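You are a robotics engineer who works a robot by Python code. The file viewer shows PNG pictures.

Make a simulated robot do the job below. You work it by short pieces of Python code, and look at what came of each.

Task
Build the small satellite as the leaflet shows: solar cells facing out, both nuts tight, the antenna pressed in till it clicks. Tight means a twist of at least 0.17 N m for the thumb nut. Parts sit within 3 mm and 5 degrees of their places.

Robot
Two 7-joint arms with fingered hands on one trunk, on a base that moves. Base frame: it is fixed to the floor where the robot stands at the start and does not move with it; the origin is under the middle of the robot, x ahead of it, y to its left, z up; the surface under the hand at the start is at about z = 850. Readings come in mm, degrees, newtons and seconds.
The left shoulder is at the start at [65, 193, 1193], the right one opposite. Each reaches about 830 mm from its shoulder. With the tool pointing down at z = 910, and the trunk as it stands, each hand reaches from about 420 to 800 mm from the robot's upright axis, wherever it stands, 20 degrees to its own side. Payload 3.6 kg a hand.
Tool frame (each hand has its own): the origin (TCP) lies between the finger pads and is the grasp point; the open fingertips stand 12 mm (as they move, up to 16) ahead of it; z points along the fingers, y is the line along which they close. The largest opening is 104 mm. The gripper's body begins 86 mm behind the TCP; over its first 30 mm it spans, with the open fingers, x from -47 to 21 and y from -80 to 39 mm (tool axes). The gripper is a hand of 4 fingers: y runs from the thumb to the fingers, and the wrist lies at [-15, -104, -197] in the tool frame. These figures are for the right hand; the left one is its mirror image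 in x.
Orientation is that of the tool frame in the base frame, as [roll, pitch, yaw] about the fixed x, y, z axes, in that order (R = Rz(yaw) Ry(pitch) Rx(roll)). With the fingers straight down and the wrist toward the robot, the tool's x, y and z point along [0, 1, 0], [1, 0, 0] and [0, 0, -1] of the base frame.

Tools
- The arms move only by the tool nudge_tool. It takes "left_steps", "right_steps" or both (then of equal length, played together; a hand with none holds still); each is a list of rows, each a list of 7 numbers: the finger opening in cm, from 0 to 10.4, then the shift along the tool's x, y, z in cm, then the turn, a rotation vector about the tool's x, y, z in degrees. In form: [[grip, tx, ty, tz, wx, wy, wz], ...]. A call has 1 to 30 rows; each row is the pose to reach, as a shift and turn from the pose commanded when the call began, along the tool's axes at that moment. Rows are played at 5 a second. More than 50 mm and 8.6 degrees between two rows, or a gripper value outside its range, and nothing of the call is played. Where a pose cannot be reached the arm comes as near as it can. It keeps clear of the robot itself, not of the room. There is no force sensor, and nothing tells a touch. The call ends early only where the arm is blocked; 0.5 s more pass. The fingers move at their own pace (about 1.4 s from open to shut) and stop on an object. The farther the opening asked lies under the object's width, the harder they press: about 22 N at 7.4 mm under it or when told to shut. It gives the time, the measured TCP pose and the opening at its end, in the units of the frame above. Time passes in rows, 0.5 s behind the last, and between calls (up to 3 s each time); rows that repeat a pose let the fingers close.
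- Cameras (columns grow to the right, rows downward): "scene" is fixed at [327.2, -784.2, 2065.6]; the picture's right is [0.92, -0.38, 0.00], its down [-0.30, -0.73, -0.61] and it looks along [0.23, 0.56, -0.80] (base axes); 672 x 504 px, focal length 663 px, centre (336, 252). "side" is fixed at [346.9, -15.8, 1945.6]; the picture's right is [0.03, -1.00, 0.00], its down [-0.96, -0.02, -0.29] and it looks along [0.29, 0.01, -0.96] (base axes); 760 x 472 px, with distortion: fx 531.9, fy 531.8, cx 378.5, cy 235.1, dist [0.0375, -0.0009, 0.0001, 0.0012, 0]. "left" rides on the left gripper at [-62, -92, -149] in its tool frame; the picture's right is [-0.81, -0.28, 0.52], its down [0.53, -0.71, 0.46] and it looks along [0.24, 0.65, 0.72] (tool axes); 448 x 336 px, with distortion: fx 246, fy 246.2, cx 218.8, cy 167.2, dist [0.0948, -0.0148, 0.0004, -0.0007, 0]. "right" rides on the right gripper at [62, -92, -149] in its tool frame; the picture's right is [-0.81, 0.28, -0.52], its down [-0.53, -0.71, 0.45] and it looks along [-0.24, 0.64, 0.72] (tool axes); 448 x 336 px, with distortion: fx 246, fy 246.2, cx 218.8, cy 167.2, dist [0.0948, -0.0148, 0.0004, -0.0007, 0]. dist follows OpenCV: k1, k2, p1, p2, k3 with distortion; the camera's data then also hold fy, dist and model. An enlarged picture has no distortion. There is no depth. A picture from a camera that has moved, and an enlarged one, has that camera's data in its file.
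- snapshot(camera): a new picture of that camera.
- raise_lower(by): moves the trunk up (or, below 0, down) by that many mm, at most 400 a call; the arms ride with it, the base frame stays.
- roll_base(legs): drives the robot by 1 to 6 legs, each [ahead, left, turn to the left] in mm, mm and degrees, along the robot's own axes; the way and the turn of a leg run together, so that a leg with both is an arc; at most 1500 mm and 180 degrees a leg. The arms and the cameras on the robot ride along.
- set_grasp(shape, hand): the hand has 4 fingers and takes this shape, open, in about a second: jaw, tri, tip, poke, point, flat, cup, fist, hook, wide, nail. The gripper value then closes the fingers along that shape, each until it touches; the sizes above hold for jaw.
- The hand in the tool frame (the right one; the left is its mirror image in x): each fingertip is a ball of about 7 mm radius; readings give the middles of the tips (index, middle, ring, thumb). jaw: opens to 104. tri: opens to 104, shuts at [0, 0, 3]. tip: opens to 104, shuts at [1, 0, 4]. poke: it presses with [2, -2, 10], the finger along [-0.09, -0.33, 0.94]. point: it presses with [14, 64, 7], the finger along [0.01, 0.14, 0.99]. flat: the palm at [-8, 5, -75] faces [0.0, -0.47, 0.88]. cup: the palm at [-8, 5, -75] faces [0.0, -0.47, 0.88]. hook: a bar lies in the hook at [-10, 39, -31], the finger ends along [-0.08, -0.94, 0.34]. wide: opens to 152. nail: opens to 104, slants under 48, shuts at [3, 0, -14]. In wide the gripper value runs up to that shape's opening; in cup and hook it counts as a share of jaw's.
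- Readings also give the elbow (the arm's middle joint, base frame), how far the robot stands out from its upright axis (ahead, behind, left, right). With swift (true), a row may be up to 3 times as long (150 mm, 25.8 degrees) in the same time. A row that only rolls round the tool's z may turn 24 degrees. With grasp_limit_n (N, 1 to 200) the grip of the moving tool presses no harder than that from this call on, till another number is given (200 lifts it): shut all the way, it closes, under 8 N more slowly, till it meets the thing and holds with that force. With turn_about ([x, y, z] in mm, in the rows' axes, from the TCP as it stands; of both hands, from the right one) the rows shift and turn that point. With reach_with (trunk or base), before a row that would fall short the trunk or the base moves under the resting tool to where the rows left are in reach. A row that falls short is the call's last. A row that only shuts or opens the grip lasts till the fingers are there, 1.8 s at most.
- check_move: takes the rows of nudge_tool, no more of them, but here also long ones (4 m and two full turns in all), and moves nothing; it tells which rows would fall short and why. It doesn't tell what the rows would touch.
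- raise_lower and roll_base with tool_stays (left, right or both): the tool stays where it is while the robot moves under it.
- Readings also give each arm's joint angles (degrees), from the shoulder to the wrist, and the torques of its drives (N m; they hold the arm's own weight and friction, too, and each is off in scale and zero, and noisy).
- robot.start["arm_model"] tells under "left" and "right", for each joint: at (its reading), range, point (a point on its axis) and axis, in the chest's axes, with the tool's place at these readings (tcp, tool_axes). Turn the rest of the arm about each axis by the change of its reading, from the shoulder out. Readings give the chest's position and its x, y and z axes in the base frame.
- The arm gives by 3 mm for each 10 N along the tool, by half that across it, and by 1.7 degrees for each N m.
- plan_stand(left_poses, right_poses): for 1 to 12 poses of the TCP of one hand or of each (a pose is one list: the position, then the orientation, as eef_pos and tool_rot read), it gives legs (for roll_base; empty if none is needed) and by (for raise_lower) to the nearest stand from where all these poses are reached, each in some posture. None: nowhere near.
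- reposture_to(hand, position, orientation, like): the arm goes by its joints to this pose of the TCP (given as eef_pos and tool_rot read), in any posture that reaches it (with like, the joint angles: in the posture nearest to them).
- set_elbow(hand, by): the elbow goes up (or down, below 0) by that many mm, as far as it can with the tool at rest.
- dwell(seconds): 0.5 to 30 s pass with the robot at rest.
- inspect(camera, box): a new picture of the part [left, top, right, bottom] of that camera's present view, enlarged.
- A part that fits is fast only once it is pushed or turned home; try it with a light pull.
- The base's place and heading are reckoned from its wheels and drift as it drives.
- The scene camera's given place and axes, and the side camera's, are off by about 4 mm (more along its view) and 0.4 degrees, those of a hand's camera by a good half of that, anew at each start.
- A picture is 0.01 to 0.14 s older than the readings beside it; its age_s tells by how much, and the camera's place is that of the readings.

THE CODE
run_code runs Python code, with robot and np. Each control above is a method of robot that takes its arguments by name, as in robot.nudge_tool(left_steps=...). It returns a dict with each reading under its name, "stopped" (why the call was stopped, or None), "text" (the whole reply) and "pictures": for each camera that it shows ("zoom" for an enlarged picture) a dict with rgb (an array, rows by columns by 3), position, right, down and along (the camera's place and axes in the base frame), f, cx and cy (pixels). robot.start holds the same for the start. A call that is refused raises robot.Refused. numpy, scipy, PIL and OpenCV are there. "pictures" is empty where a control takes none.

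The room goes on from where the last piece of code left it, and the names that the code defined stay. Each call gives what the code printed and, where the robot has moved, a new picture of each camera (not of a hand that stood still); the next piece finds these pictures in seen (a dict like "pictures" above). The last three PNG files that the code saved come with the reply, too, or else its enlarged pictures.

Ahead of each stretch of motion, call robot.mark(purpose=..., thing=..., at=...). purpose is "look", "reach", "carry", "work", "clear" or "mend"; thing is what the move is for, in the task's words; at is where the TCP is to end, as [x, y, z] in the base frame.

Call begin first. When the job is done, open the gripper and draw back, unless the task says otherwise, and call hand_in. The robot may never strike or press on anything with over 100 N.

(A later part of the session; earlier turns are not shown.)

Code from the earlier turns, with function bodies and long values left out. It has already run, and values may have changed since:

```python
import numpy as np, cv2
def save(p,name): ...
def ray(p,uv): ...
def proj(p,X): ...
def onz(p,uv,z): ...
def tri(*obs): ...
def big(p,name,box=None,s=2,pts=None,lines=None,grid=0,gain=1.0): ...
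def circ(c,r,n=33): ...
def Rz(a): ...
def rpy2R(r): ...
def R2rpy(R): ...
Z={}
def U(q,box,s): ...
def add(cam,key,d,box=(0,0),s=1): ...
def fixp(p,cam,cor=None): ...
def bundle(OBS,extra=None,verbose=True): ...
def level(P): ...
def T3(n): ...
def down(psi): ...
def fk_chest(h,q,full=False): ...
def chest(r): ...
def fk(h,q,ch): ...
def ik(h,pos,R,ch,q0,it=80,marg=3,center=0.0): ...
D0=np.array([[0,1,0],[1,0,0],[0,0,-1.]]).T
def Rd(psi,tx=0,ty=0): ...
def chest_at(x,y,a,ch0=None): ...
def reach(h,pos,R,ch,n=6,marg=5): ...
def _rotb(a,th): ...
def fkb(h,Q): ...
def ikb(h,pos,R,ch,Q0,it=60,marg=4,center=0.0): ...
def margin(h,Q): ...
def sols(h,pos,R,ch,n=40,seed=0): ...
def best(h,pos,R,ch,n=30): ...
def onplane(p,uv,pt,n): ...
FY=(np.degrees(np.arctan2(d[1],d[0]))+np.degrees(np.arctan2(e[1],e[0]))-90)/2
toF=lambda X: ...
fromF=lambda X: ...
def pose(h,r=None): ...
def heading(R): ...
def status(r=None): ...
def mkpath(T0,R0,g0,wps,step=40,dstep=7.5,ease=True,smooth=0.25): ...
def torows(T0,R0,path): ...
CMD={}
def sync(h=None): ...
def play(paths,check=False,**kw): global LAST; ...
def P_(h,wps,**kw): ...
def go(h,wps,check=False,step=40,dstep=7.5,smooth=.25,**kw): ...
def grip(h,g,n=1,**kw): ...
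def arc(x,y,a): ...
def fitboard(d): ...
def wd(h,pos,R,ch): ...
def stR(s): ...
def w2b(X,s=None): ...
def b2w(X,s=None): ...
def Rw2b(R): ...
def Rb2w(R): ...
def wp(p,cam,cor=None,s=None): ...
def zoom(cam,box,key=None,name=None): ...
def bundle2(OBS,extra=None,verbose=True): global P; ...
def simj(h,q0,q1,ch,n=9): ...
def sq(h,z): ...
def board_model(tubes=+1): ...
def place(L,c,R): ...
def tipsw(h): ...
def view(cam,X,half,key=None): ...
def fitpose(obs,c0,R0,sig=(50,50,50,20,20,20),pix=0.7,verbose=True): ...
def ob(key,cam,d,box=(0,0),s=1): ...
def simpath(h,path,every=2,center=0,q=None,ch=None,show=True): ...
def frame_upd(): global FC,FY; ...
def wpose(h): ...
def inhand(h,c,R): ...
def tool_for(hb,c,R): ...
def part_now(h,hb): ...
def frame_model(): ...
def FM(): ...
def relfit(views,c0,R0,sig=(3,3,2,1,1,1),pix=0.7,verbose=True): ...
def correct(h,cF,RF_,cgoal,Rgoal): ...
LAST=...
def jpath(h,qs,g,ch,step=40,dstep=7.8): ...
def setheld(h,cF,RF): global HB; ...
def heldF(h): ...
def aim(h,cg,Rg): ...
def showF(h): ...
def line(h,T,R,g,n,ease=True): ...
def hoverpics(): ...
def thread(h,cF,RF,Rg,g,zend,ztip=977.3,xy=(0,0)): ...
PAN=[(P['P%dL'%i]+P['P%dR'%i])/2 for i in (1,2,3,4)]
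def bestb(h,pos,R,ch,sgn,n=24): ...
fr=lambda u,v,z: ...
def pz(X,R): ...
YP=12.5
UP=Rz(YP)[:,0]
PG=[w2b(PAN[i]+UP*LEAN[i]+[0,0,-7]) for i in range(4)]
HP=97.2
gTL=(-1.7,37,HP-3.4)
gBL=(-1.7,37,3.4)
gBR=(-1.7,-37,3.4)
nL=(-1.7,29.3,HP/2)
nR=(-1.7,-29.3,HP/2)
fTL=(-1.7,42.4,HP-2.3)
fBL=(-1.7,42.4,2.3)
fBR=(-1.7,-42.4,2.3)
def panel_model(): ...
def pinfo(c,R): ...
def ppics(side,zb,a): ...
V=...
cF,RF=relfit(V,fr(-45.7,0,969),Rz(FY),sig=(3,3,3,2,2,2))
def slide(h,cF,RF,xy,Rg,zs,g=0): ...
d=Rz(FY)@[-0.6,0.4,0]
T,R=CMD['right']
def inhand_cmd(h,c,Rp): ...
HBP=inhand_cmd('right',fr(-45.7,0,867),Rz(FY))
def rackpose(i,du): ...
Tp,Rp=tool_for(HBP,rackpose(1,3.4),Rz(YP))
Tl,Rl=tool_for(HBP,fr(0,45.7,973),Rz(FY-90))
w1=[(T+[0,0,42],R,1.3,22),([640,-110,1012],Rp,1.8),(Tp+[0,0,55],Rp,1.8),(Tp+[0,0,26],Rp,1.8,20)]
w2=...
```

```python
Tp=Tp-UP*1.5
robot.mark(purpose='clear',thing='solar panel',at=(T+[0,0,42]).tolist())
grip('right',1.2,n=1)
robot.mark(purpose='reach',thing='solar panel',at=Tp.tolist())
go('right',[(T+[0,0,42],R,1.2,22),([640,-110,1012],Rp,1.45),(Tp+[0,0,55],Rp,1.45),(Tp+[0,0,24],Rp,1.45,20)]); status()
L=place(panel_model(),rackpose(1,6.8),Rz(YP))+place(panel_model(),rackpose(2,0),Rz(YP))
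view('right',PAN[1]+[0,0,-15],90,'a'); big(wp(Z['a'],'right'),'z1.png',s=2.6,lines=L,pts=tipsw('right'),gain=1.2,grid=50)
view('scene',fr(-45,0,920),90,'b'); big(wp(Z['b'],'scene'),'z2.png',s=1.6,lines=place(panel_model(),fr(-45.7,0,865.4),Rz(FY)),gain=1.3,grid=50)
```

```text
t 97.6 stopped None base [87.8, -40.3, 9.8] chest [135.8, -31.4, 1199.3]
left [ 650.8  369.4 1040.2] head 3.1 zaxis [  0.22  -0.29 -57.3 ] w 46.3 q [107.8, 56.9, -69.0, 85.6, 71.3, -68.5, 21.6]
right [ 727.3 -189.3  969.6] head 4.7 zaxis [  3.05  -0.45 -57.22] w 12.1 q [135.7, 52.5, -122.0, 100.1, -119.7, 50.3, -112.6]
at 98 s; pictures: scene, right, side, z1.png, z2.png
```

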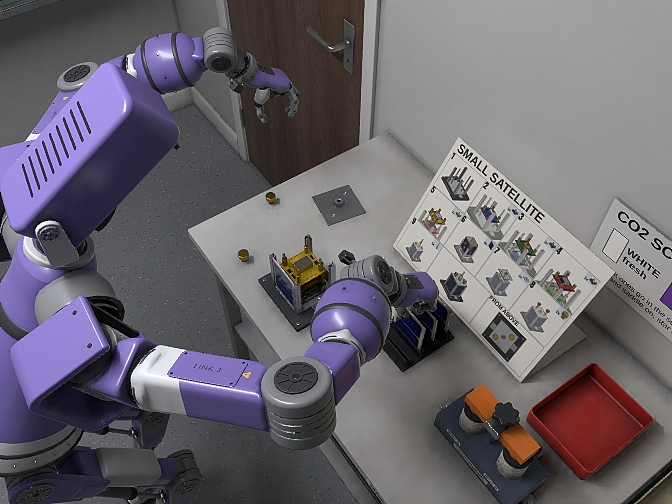

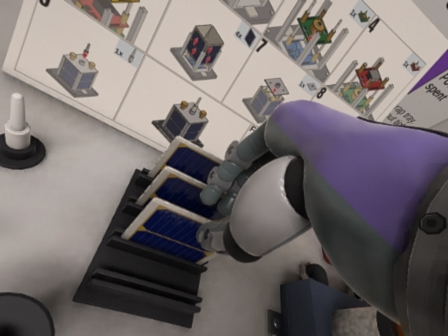

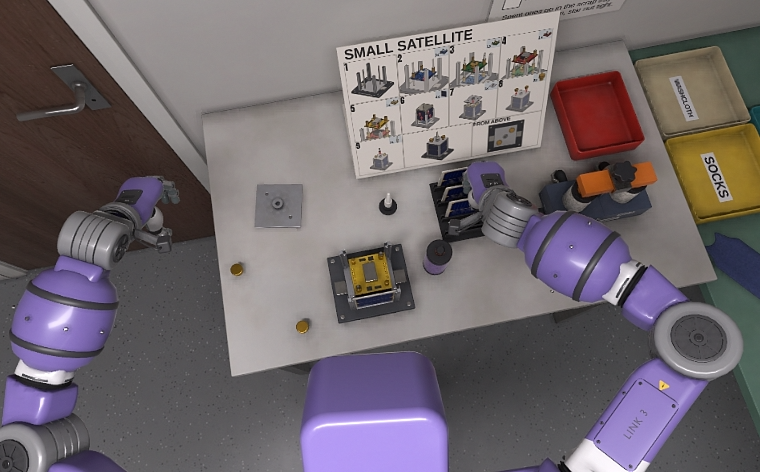

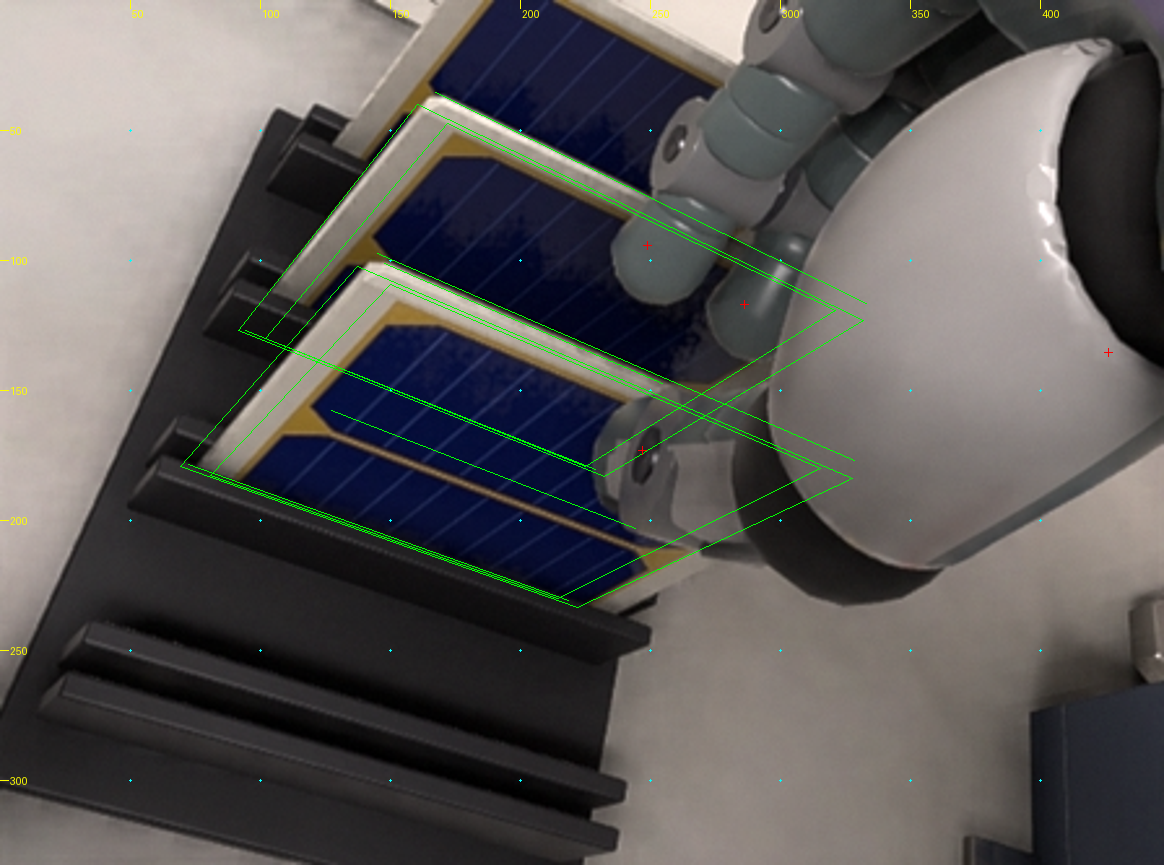

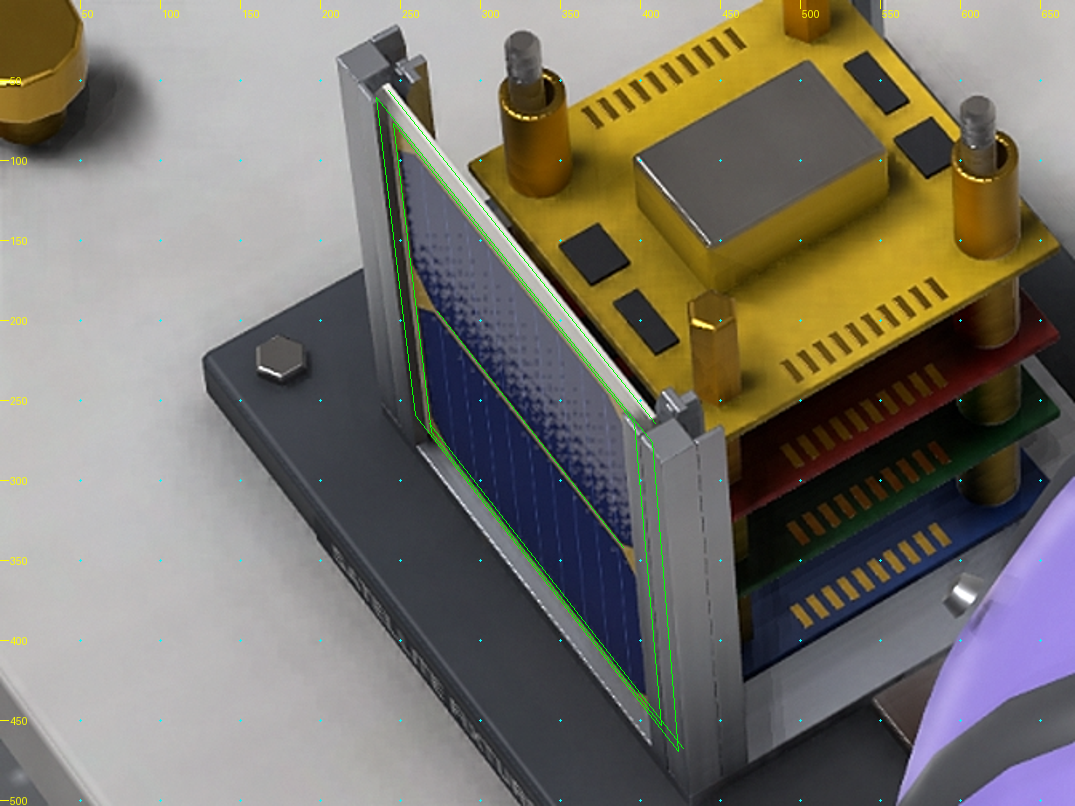

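```python
go('right',[(Tp+[0,0,12],Rp,1.45,12),(Tp,Rp,1.45,9)])
grip('right',0.0,n=2,grasp_limit_n=12); print(LAST['right_grip_width'],LAST['right_fingertips'])
Tl,Rl=tool_for(HBP,fr(0,45.7,975),Rz(FY-90))
wps=[(Tp+[0,0,25],Rp,0,12),(Tp+[-4,-1,125],Rp,0,32),([640,-70,1088],Rd(-40),0),(Tl+[3,-8,16],Rl,0),(Tl,Rl,0,15)]
r=go('right',wps,check=True)
if 'every row' in r['text']:
    robot.mark(purpose='carry',thing='solar panel',at=Tl.tolist())
    go('right',wps); status(); print(CMD['right'][0]-pose('right')[0])
    zoom('right',[40,150,260,336],'d'); big(wp(Z['d'],'right'),'z1.png',box=(40,0,420,333),s=3.5,gain=1.2,grid=50)
    zoom('right',[112,180,242,280],'e'); big(wp(Z['e'],'right'),'z2.png',s=3,gain=1.2,grid=50)
    view('scene',fr(0,45,1010),100,'c'); big(wp(Z['c'],'scene'),'z3.png',s=1.8,gain=1.4,grid=50)
```

```text
0.1 [[7.9, 5.0, 2.9], [-8.1, 6.7, 4.1], [-25.5, -7.4, -62.2], [-1.2, -7.0, 2.3]]
20 rows: every row is in reach
right fingertips at the last pose, as now bent (base frame): [[572.0, 45.0, 1062.0], [556.0, 41.0, 1061.0], [538.0, 57.0, 1126.0], [562.0, 56.0, 1061.0]]
t 104.8 stopped None base [87.8, -40.3, 9.8] chest [134.4, -30.6, 1199.9]
left [ 650.9  369.3 1040.7] head 3.1 zaxis [  0.22  -0.29 -57.3 ] w 46.3 q [107.7, 56.9, -69.0, 85.6, 71.3, -68.4, 21.6]
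right [ 562.7   48.6 1063.7] head -85.2 zaxis [ -0.35  -3.04 -57.22] w 0.1 q [140.7, -6.4, -112.7, 70.3, -69.4, 115.0, -18.6]
[1.48 0.11 2.1 ]
at 105 s; pictures: scene, right, side, z1.png, z2.png, z3.png
```

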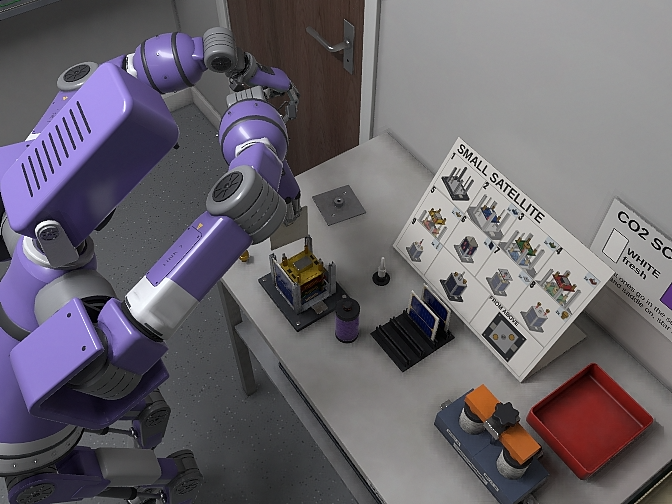

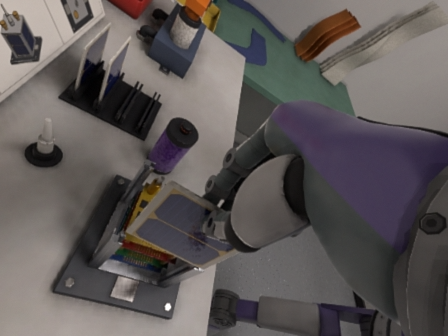

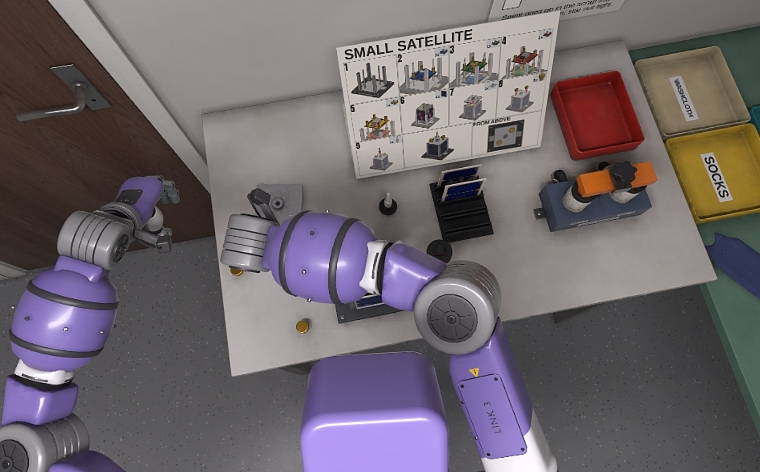

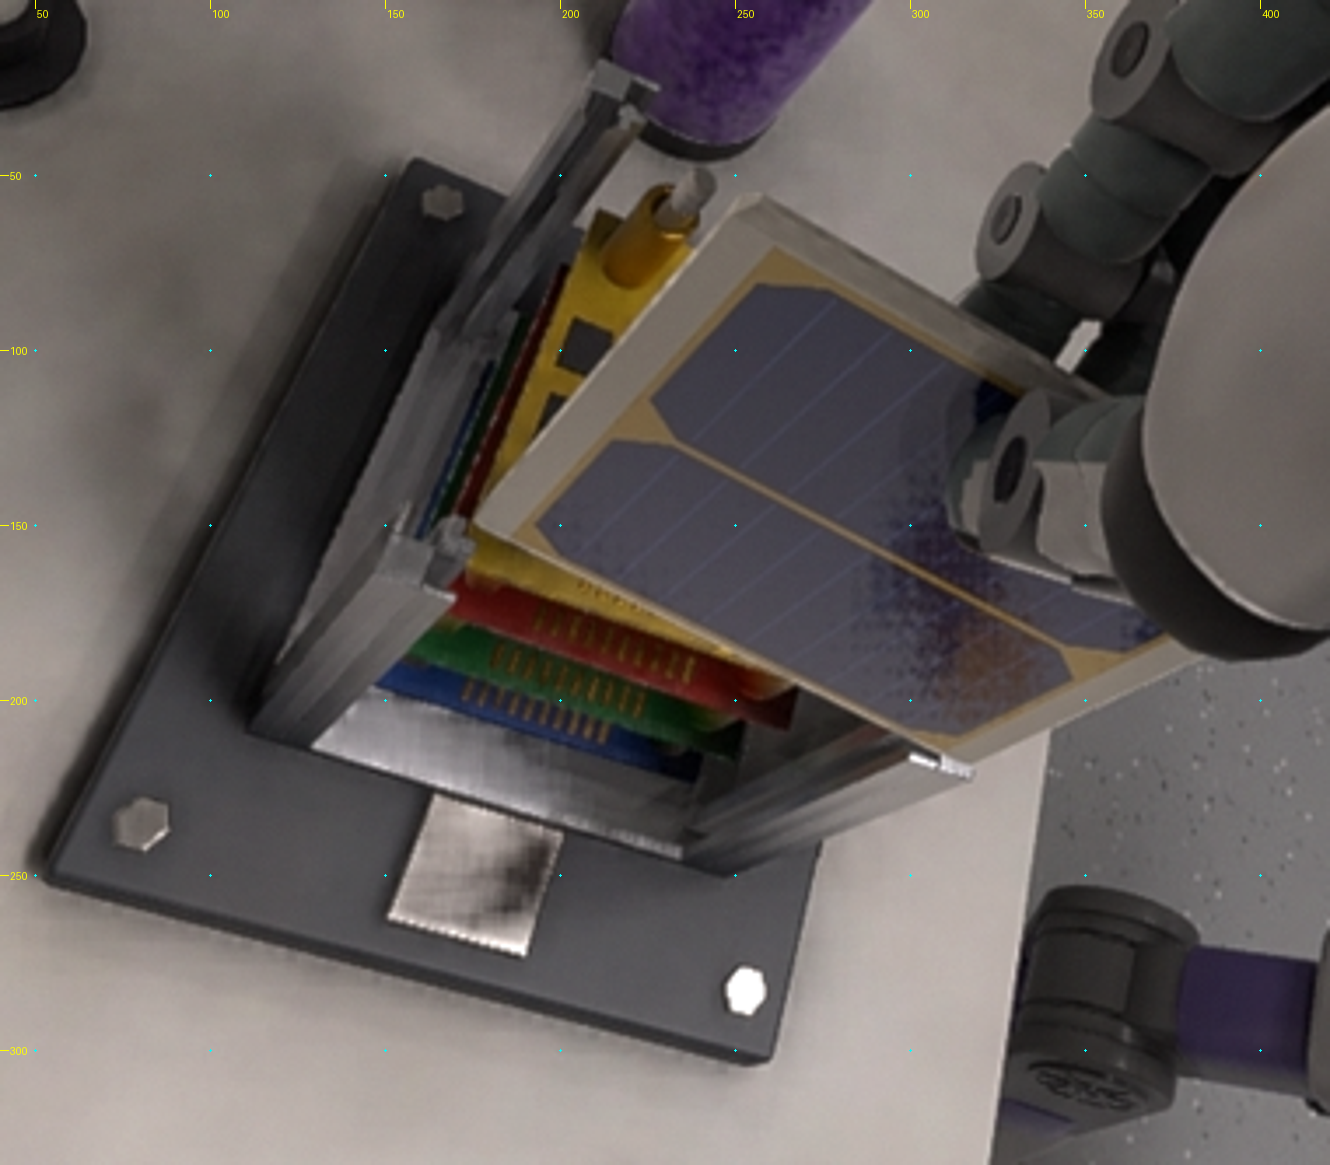

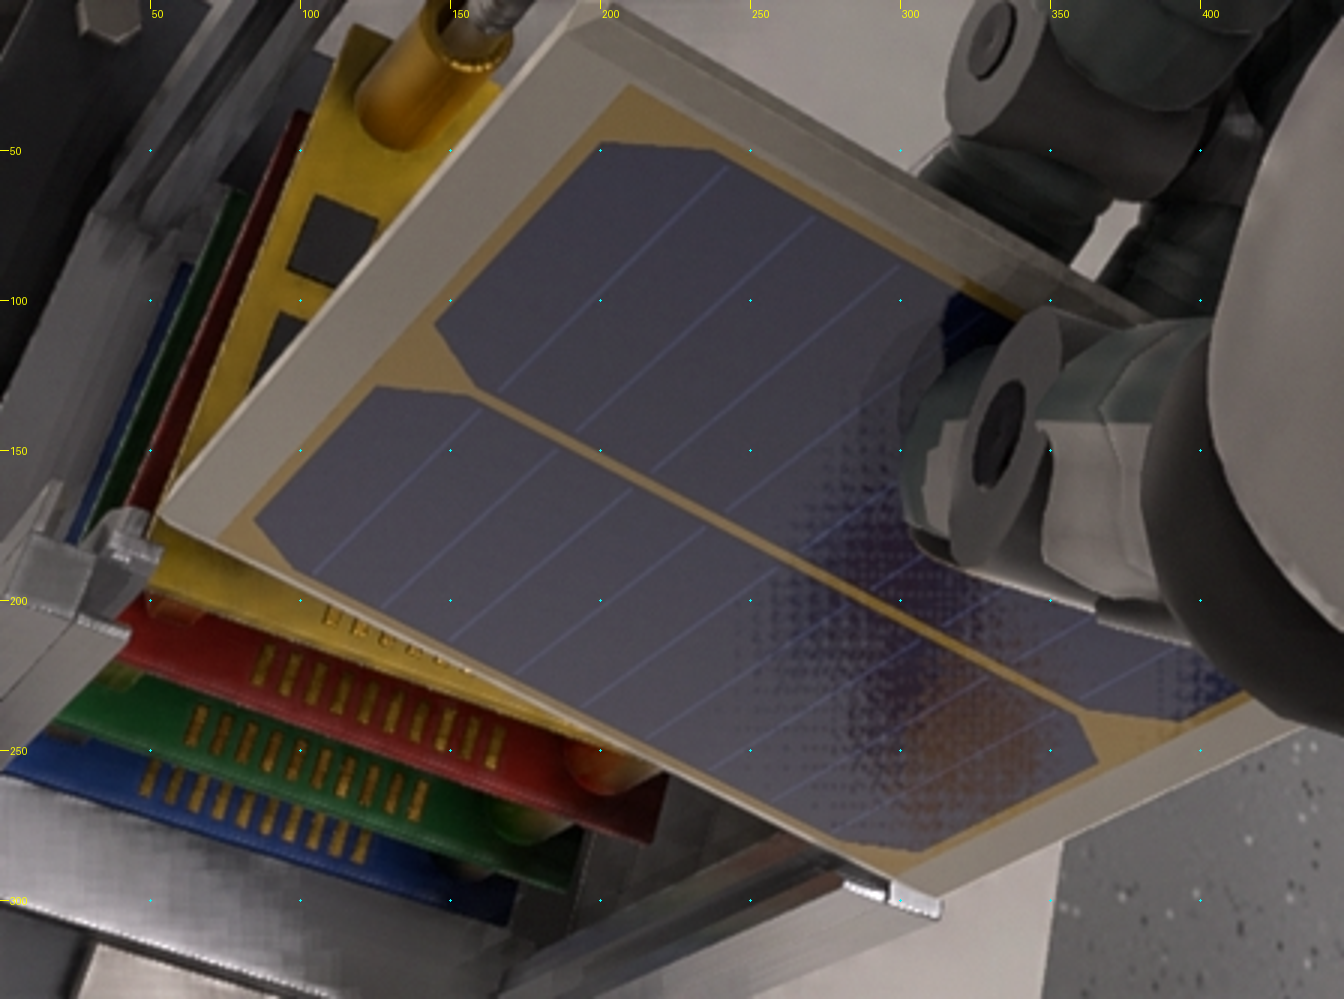

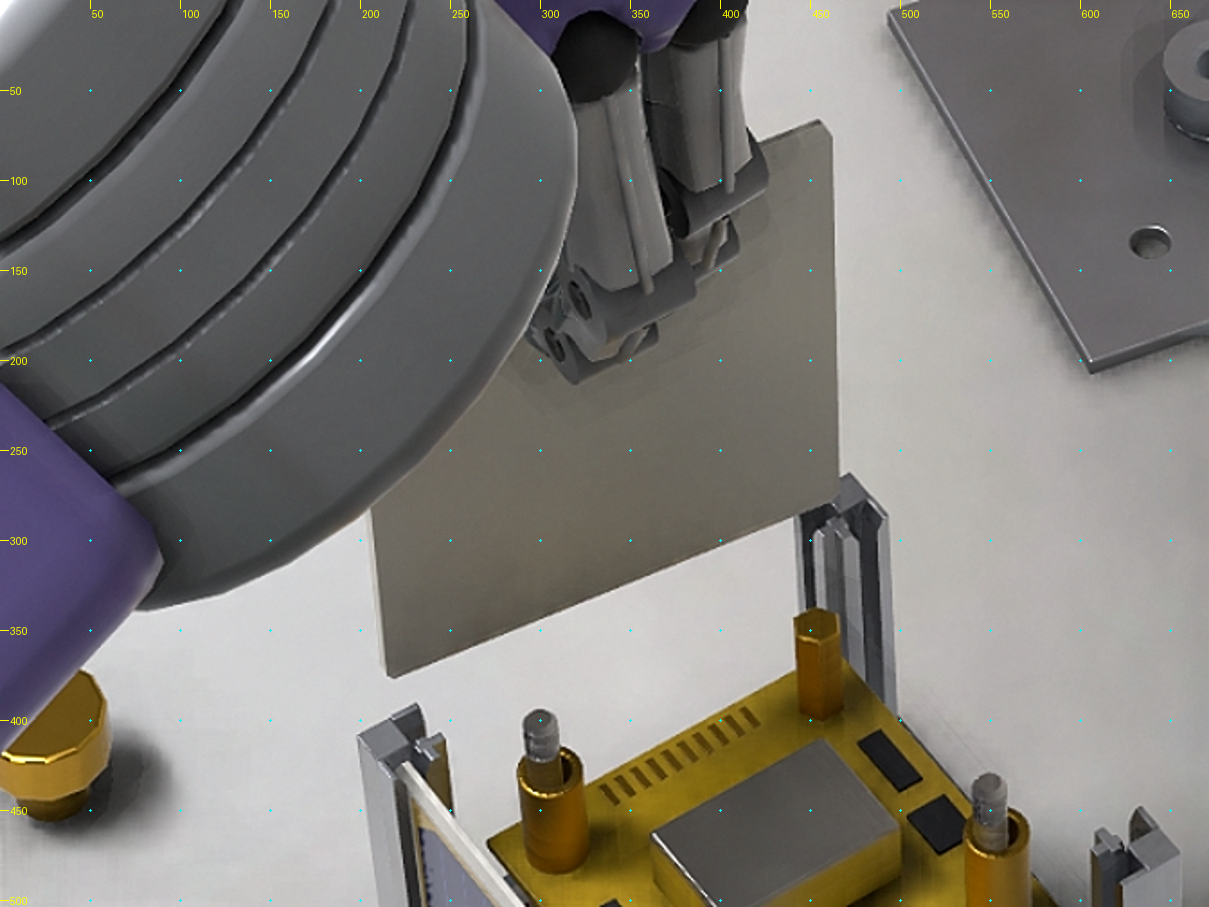

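```python
bTL=(1.7,42.4,HP-2.3);bBR=(1.7,-42.4,2.3);bBL=(1.7,42.4,2.3);bTR=(1.7,-42.4,HP-2.3)
V=[('e','right',(0,0),3,[('pFL',(48,574))],[(gTL,(631,84)),(nL,(478,396)),(nR,(1074,706)),(gBL,(217,537)),(gBR,(886,873)),(fTL,(567,33)),(fBL,(160,517))]),
('d','right',(40,0),3.5,[('bFR',(443,202)),('bFL',(142,822)),('bNL',(745,990)),('pFR',(611,80)),('pFL',(409,557)),((-50,50,965.4),(972,775))],[]),
('c','scene',(0,0),1.8,[('pNL',(386,740))],[(bTL,(832,138)),((0,41,HP),(819,121)),(bBR,(391,678))])]
pinfo(*relfit(V[:2],fr(0,45.7,975),Rz(FY-98),sig=(10,10,3,5,8,10)))
cF,RF=relfit(V,fr(0,45.7,975),Rz(FY-98),sig=(10,10,3,5,8,10)); pinfo(cF,RF)
T1,R1=correct('right',cF,RF,[0,45.7,969],Rz(-90))
robot.mark(purpose='carry',thing='solar panel',at=(T1-[0,0,103]).tolist())
play({'right':line('right',T1,R1,0,3)}); status()
zoom('right',[40,150,260,336],'d'); big(wp(Z['d'],'right'),'z1.png',box=(40,0,420,333),s=3.5,gain=1.2,grid=50)
zoom('right',[112,175,242,280],'e'); big(wp(Z['e'],'right'),'z2.png',s=3,gain=1.2,grid=50)
view('scene',fr(0,45,1010),100,'c'); big(wp(Z['c'],'scene'),'z3.png',s=1.8,gain=1.4,grid=50)
```

```text
e right [1.1 0.2 1.9 0.6 0.5 1.7 1.  0.4]
  d right [0.4 0.1 0.1 0.4 1.2 0.9]
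part in frame [ -1.25  45.9  973.97] rpy [ -0.25   2.08 -96.67] | shift vs prediction [-1.25  0.2  -1.03  2.1  -0.01  1.34] sd [0.29 0.36 0.88 0.21 0.16 0.2 ]
bottom ends [ 40.47  41.03 973.78] [-42.96  50.77 974.15] top [  -1.23   42.34 1071.1 ]
  e right [1.5 0.3 1.8 0.4 0.7 2.4 1.3 1.1]
  d right [0.7 0.1 0.2 0.1 1.  1. ]
  c scene [0.3 0.1 2.1 1.4]
part in frame [ -0.83  46.29 975.37] rpy [ -0.16   1.7  -96.36] | shift vs prediction [-0.83  0.59  0.37  1.7  -0.05  1.65] sd [0.19 0.2  0.33 0.16 0.12 0.18]
bottom ends [ 40.91  41.65 975.25] [-42.57  50.94 975.49] top [  -0.87   43.4  1072.53]
t 105.8 stopped None base [87.8, -40.3, 9.8] chest [134.9, -31.5, 1202.4]
left [ 650.8  369.4 1039.9] head 3.1 zaxis [  0.12  -0.29 -57.3 ] w 46.3 q [107.3, 56.9, -69.2, 85.5, 71.2, -68.1, 21.6]
right [ 563.8   51.8 1058.1] head -79.1 zaxis [  0.61  -4.76 -57.1 ] w 0.1 q [139.2, -6.5, -111.8, 72.9, -74.4, 114.8, -21.7]
at 106 s; pictures: scene, right, side, z1.png, z2.png, z3.png
```

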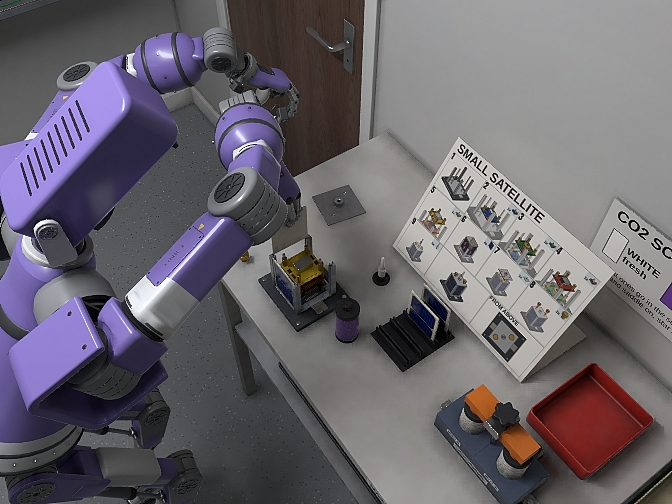

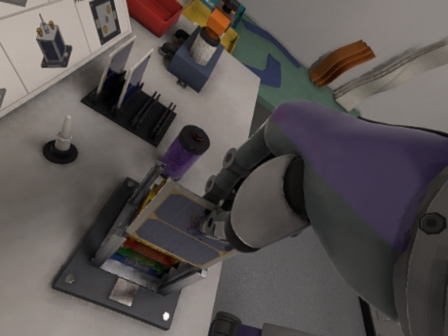

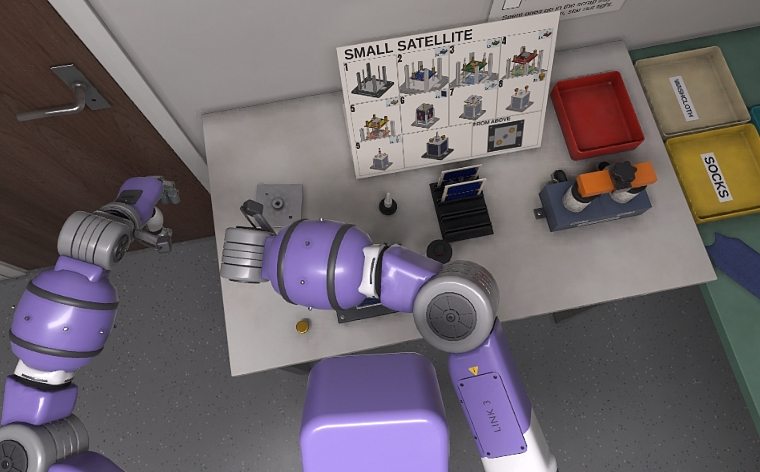

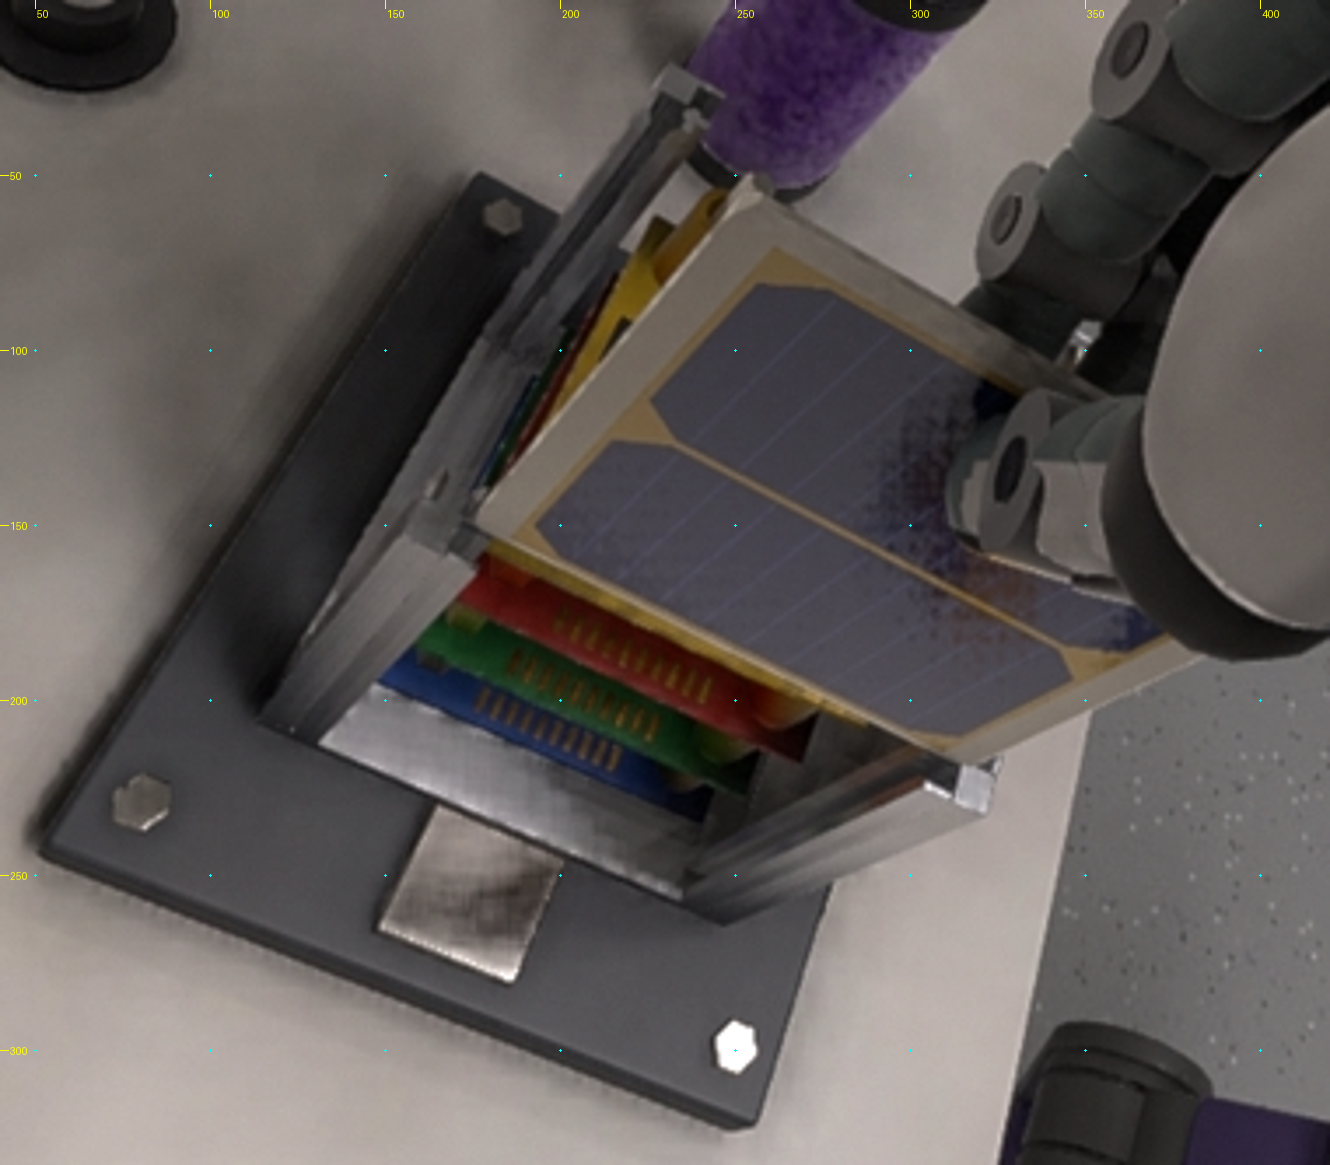

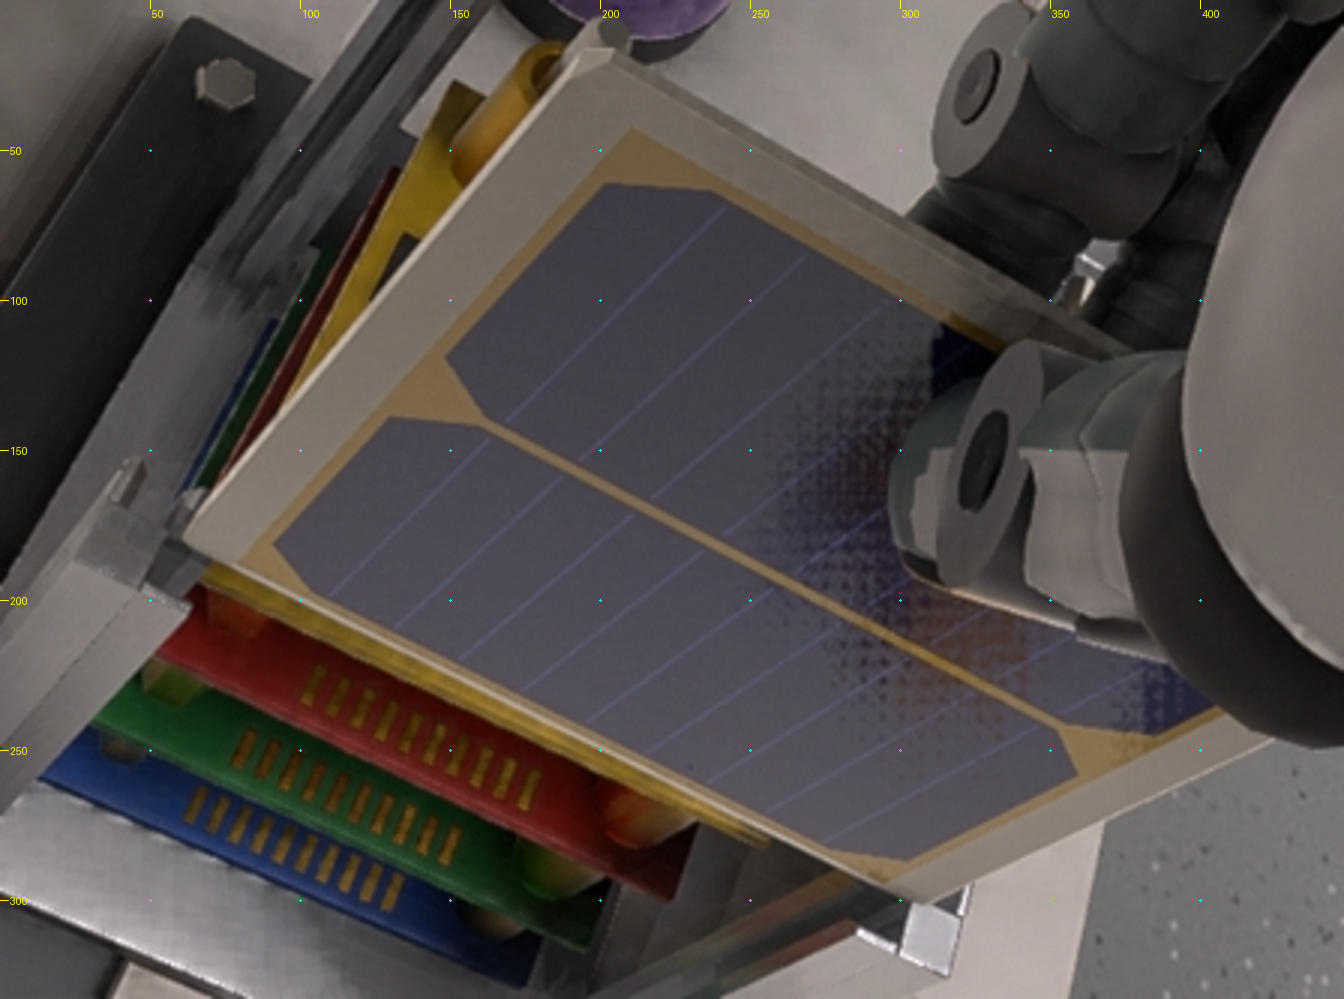

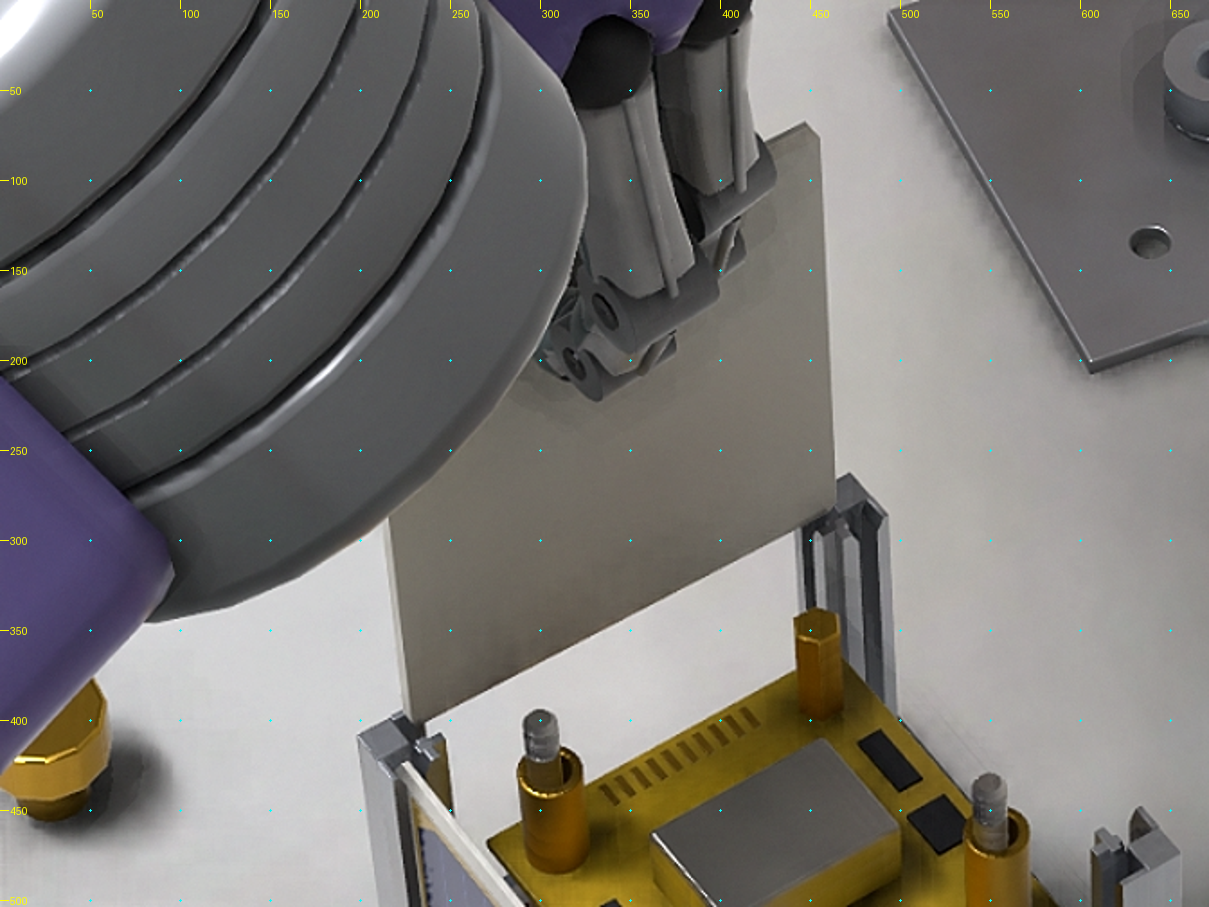

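```python
V=[('e','right',(0,0),3,[('pNL',(931,938)),('bFR',(226,84))],[(gTL,(632,127)),(nL,(486,426)),(nR,(1056,722)),(gBL,(237,561)),(gBR,(875,882)),(fBL,(182,540)),(fBR,(916,902))]),
('d','right',(40,0),3.5,[('bFR',(503,217)),('bFL',(141,801)),('bNL',(736,1046)),('pFR',(678,85)),('pFL',(432,528)),((-50,50,965.4),(987,813))],[]),
('c','scene',(0,0),1.8,[('pNL',(386,740))],[(bTL,(820,140)),((0,41,HP),(805,123)),(bBR,(412,724))])]
cF,RF=relfit(V,fr(0,45.7,969),Rz(FY-90),sig=(3,3,3,2,2,2)); pinfo(cF,RF)
if abs(cF[1]-45.7)<1.5 and abs(cF[0])<1.2:
    play({'right':slide('right',cF,RF,(0,45.7),Rz(-90),[968,966,963.5,960,955,948])}); print(CMD['right'][0]-pose('right')[0])
    zoom('right',[90,160,260,300],'e'); big(wp(Z['e'],'right'),'z2.png',s=2.4,gain=1.2,grid=50)
    view('scene',fr(0,45,990),100,'c'); big(wp(Z['c'],'scene'),'z3.png',s=1.6,gain=1.4,grid=50,lines=place([np.array([bTL,bTR,bBR,bBL,bTL])],fr(0,45.7,948),Rz(FY-90)))
```

```text
e right [1.5 0.6 1.2 1.5 0.3 0.5 2.2 0.5 1.4]
  d right [0.3 0.4 0.4 0.3 1.3 0.7]
  c scene [1.3 0.5 2.6 1.8]
part in frame [  0.07  44.81 968.31] rpy [ -0.07  -0.03 -90.22] | shift vs prediction [ 0.07 -0.89 -0.69 -0.03  0.07 -0.22] sd [0.2  0.22 0.32 0.17 0.14 0.17]
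bottom ends [ 42.07  44.64 968.25] [-41.93  44.97 968.36] top [   0.19   44.86 1065.51]
[ 1.26 -0.17  0.98]
at 107 s; pictures: scene, right, side, z2.png, z3.png
```

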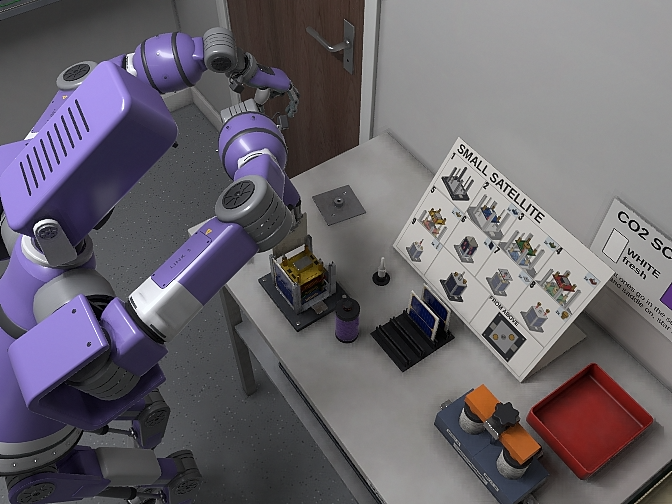

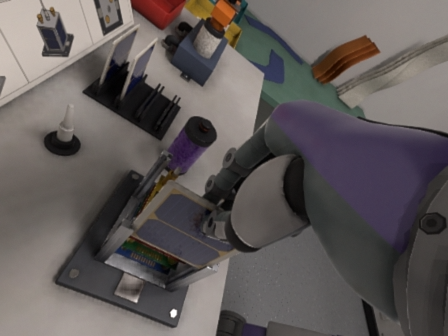

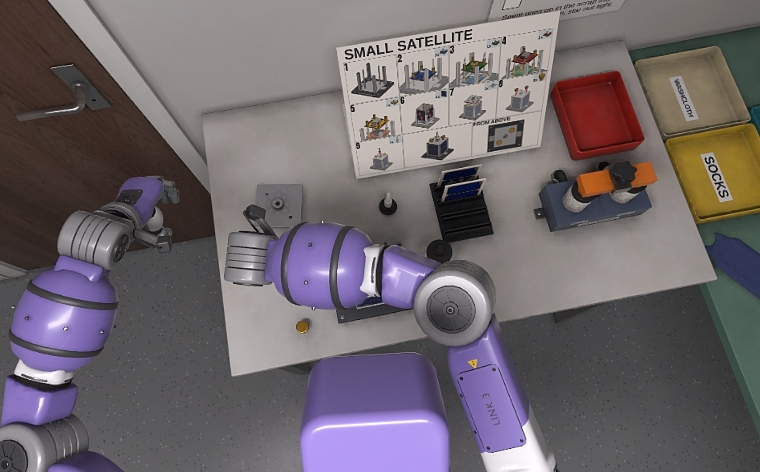

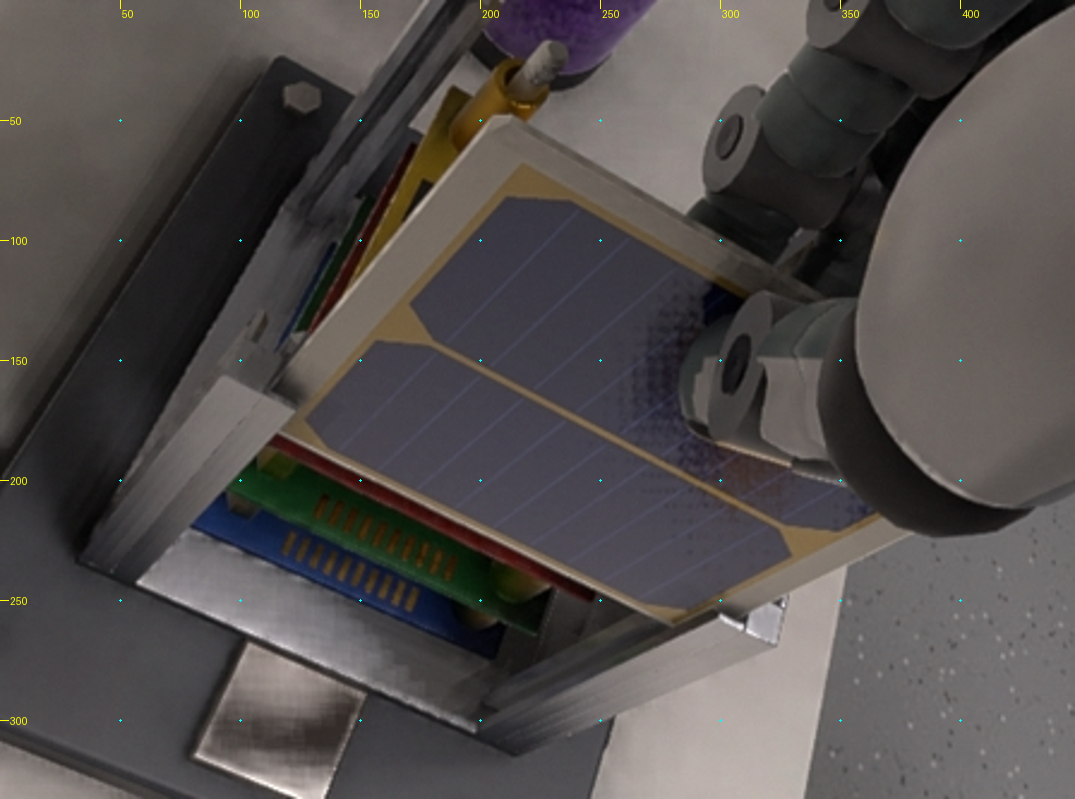

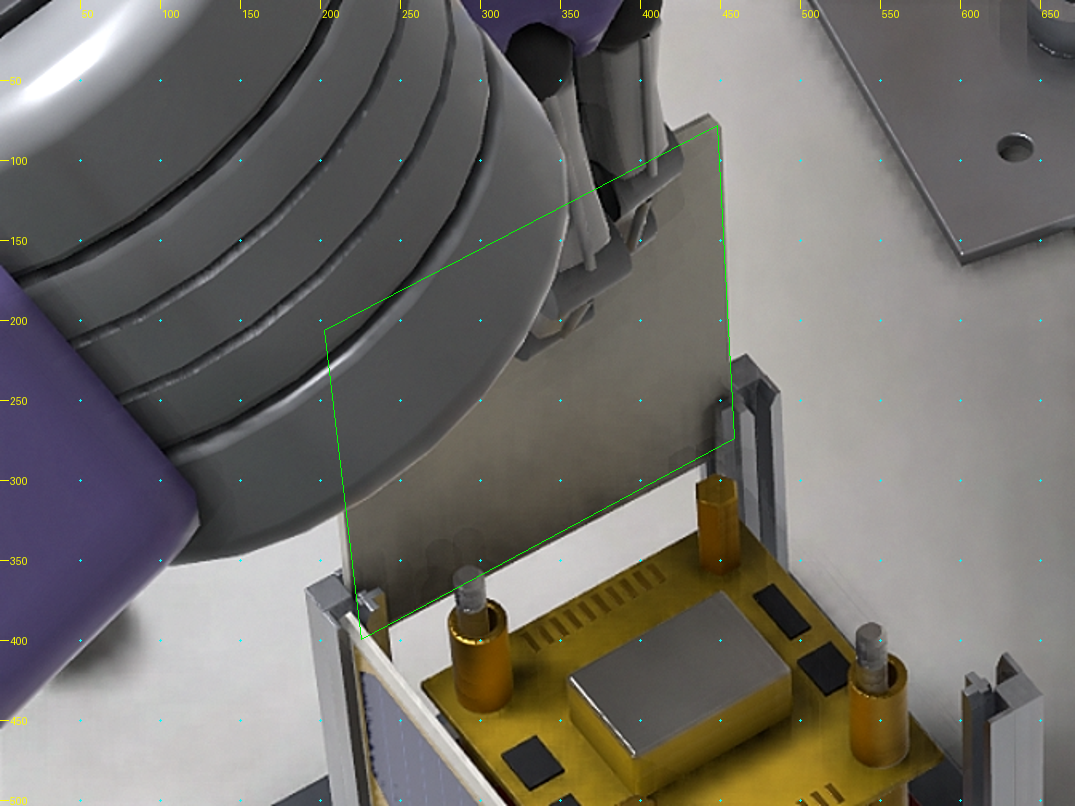

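```python
T,R=CMD['right']
print(T, LAST['text'][:1500])
robot.mark(purpose="carry", thing="solar panel", at=list(map(float,T-[0,0,81.5])))
go('right',[(T-[0,0,66],R,0,15),(T-[0,0,81.5],R,0,7)])
status()
```

```text
[ 564.66   51.63 1039.18] time_s: 107.5
left_eef_pos: [651.0, 369.4, 1040.0]
left_tool_rot: [179.8, 0.3, 93.1]
left_grip_width: 46.3
left_shape: tri
left_fingertips: [[-8.5, 30.0, 3.9], [8.3, 29.6, 4.6], [24.6, -7.4, -55.4], [-0.3, -31.2, 3.3]]
left_joint angles: [107.1, 56.8, -69.3, 85.4, 71.1, -67.9, 21.6]
left_joint torques: [13.9, 0.6, 7.17, 0.69, -0.2, 0.57, -0.02]
left_elbow: [264.2, 436.5, 1173.4]
right_eef_pos: [563.4, 51.8, 1038.2]
right_tool_rot: [175.2, 0.3, 10.8]
right_grip_width: 0.1
right_shape: tri
right_fingertips: [[8.7, 5.9, 3.4], [-8.5, 6.2, 3.8], [-24.5, -4.1, -65.5], [-0.1, -7.0, 3.7]]
right_joint angles: [134.7, -6.0, -109.8, 73.3, -78.3, 115.6, -19.8]
right_joint torques: [15.58, 0.71, 4.8, -0.41, -0.04, 0.74, 0.19]
right_elbow: [464.3, -109.1, 1283.0]
right joints allow a turn about the tool's z of: [200.0, -150.0]
trunk travel left (down, up): [-425.0, 112.0]
robot x, y, heading: [87.8, -40.3, 9.8]
stands out: [690.0, 260.0, 509.0, 260.0]
chest position: [134.6, -31.9, 1202.4]
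chest axes: [[0.8866, 0.1524, -0.4368], [-0.1694, 0.9856, 0.0001], [0.4305, 0.0739, 0.8996]]
t 109.5 stopped None base [87.8, -40.3, 9.8] chest [134.7, -31.5, 1198.7]
left [ 650.7  369.3 1040.1] head 3.1 zaxis [  0.22  -0.29 -57.3 ] w 46.3 q [107.8, 56.9, -69.0, 85.7, 71.3, -68.6, 21.6]
right [564.5  51.6 957.6] head -79.2 zaxis [  0.7   -4.75 -57.1 ] w 0.1 q [122.6, -5.5, -107.4, 73.2, -89.3, 115.3, -16.1]
at 109 s; pictures: scene, right, side
```

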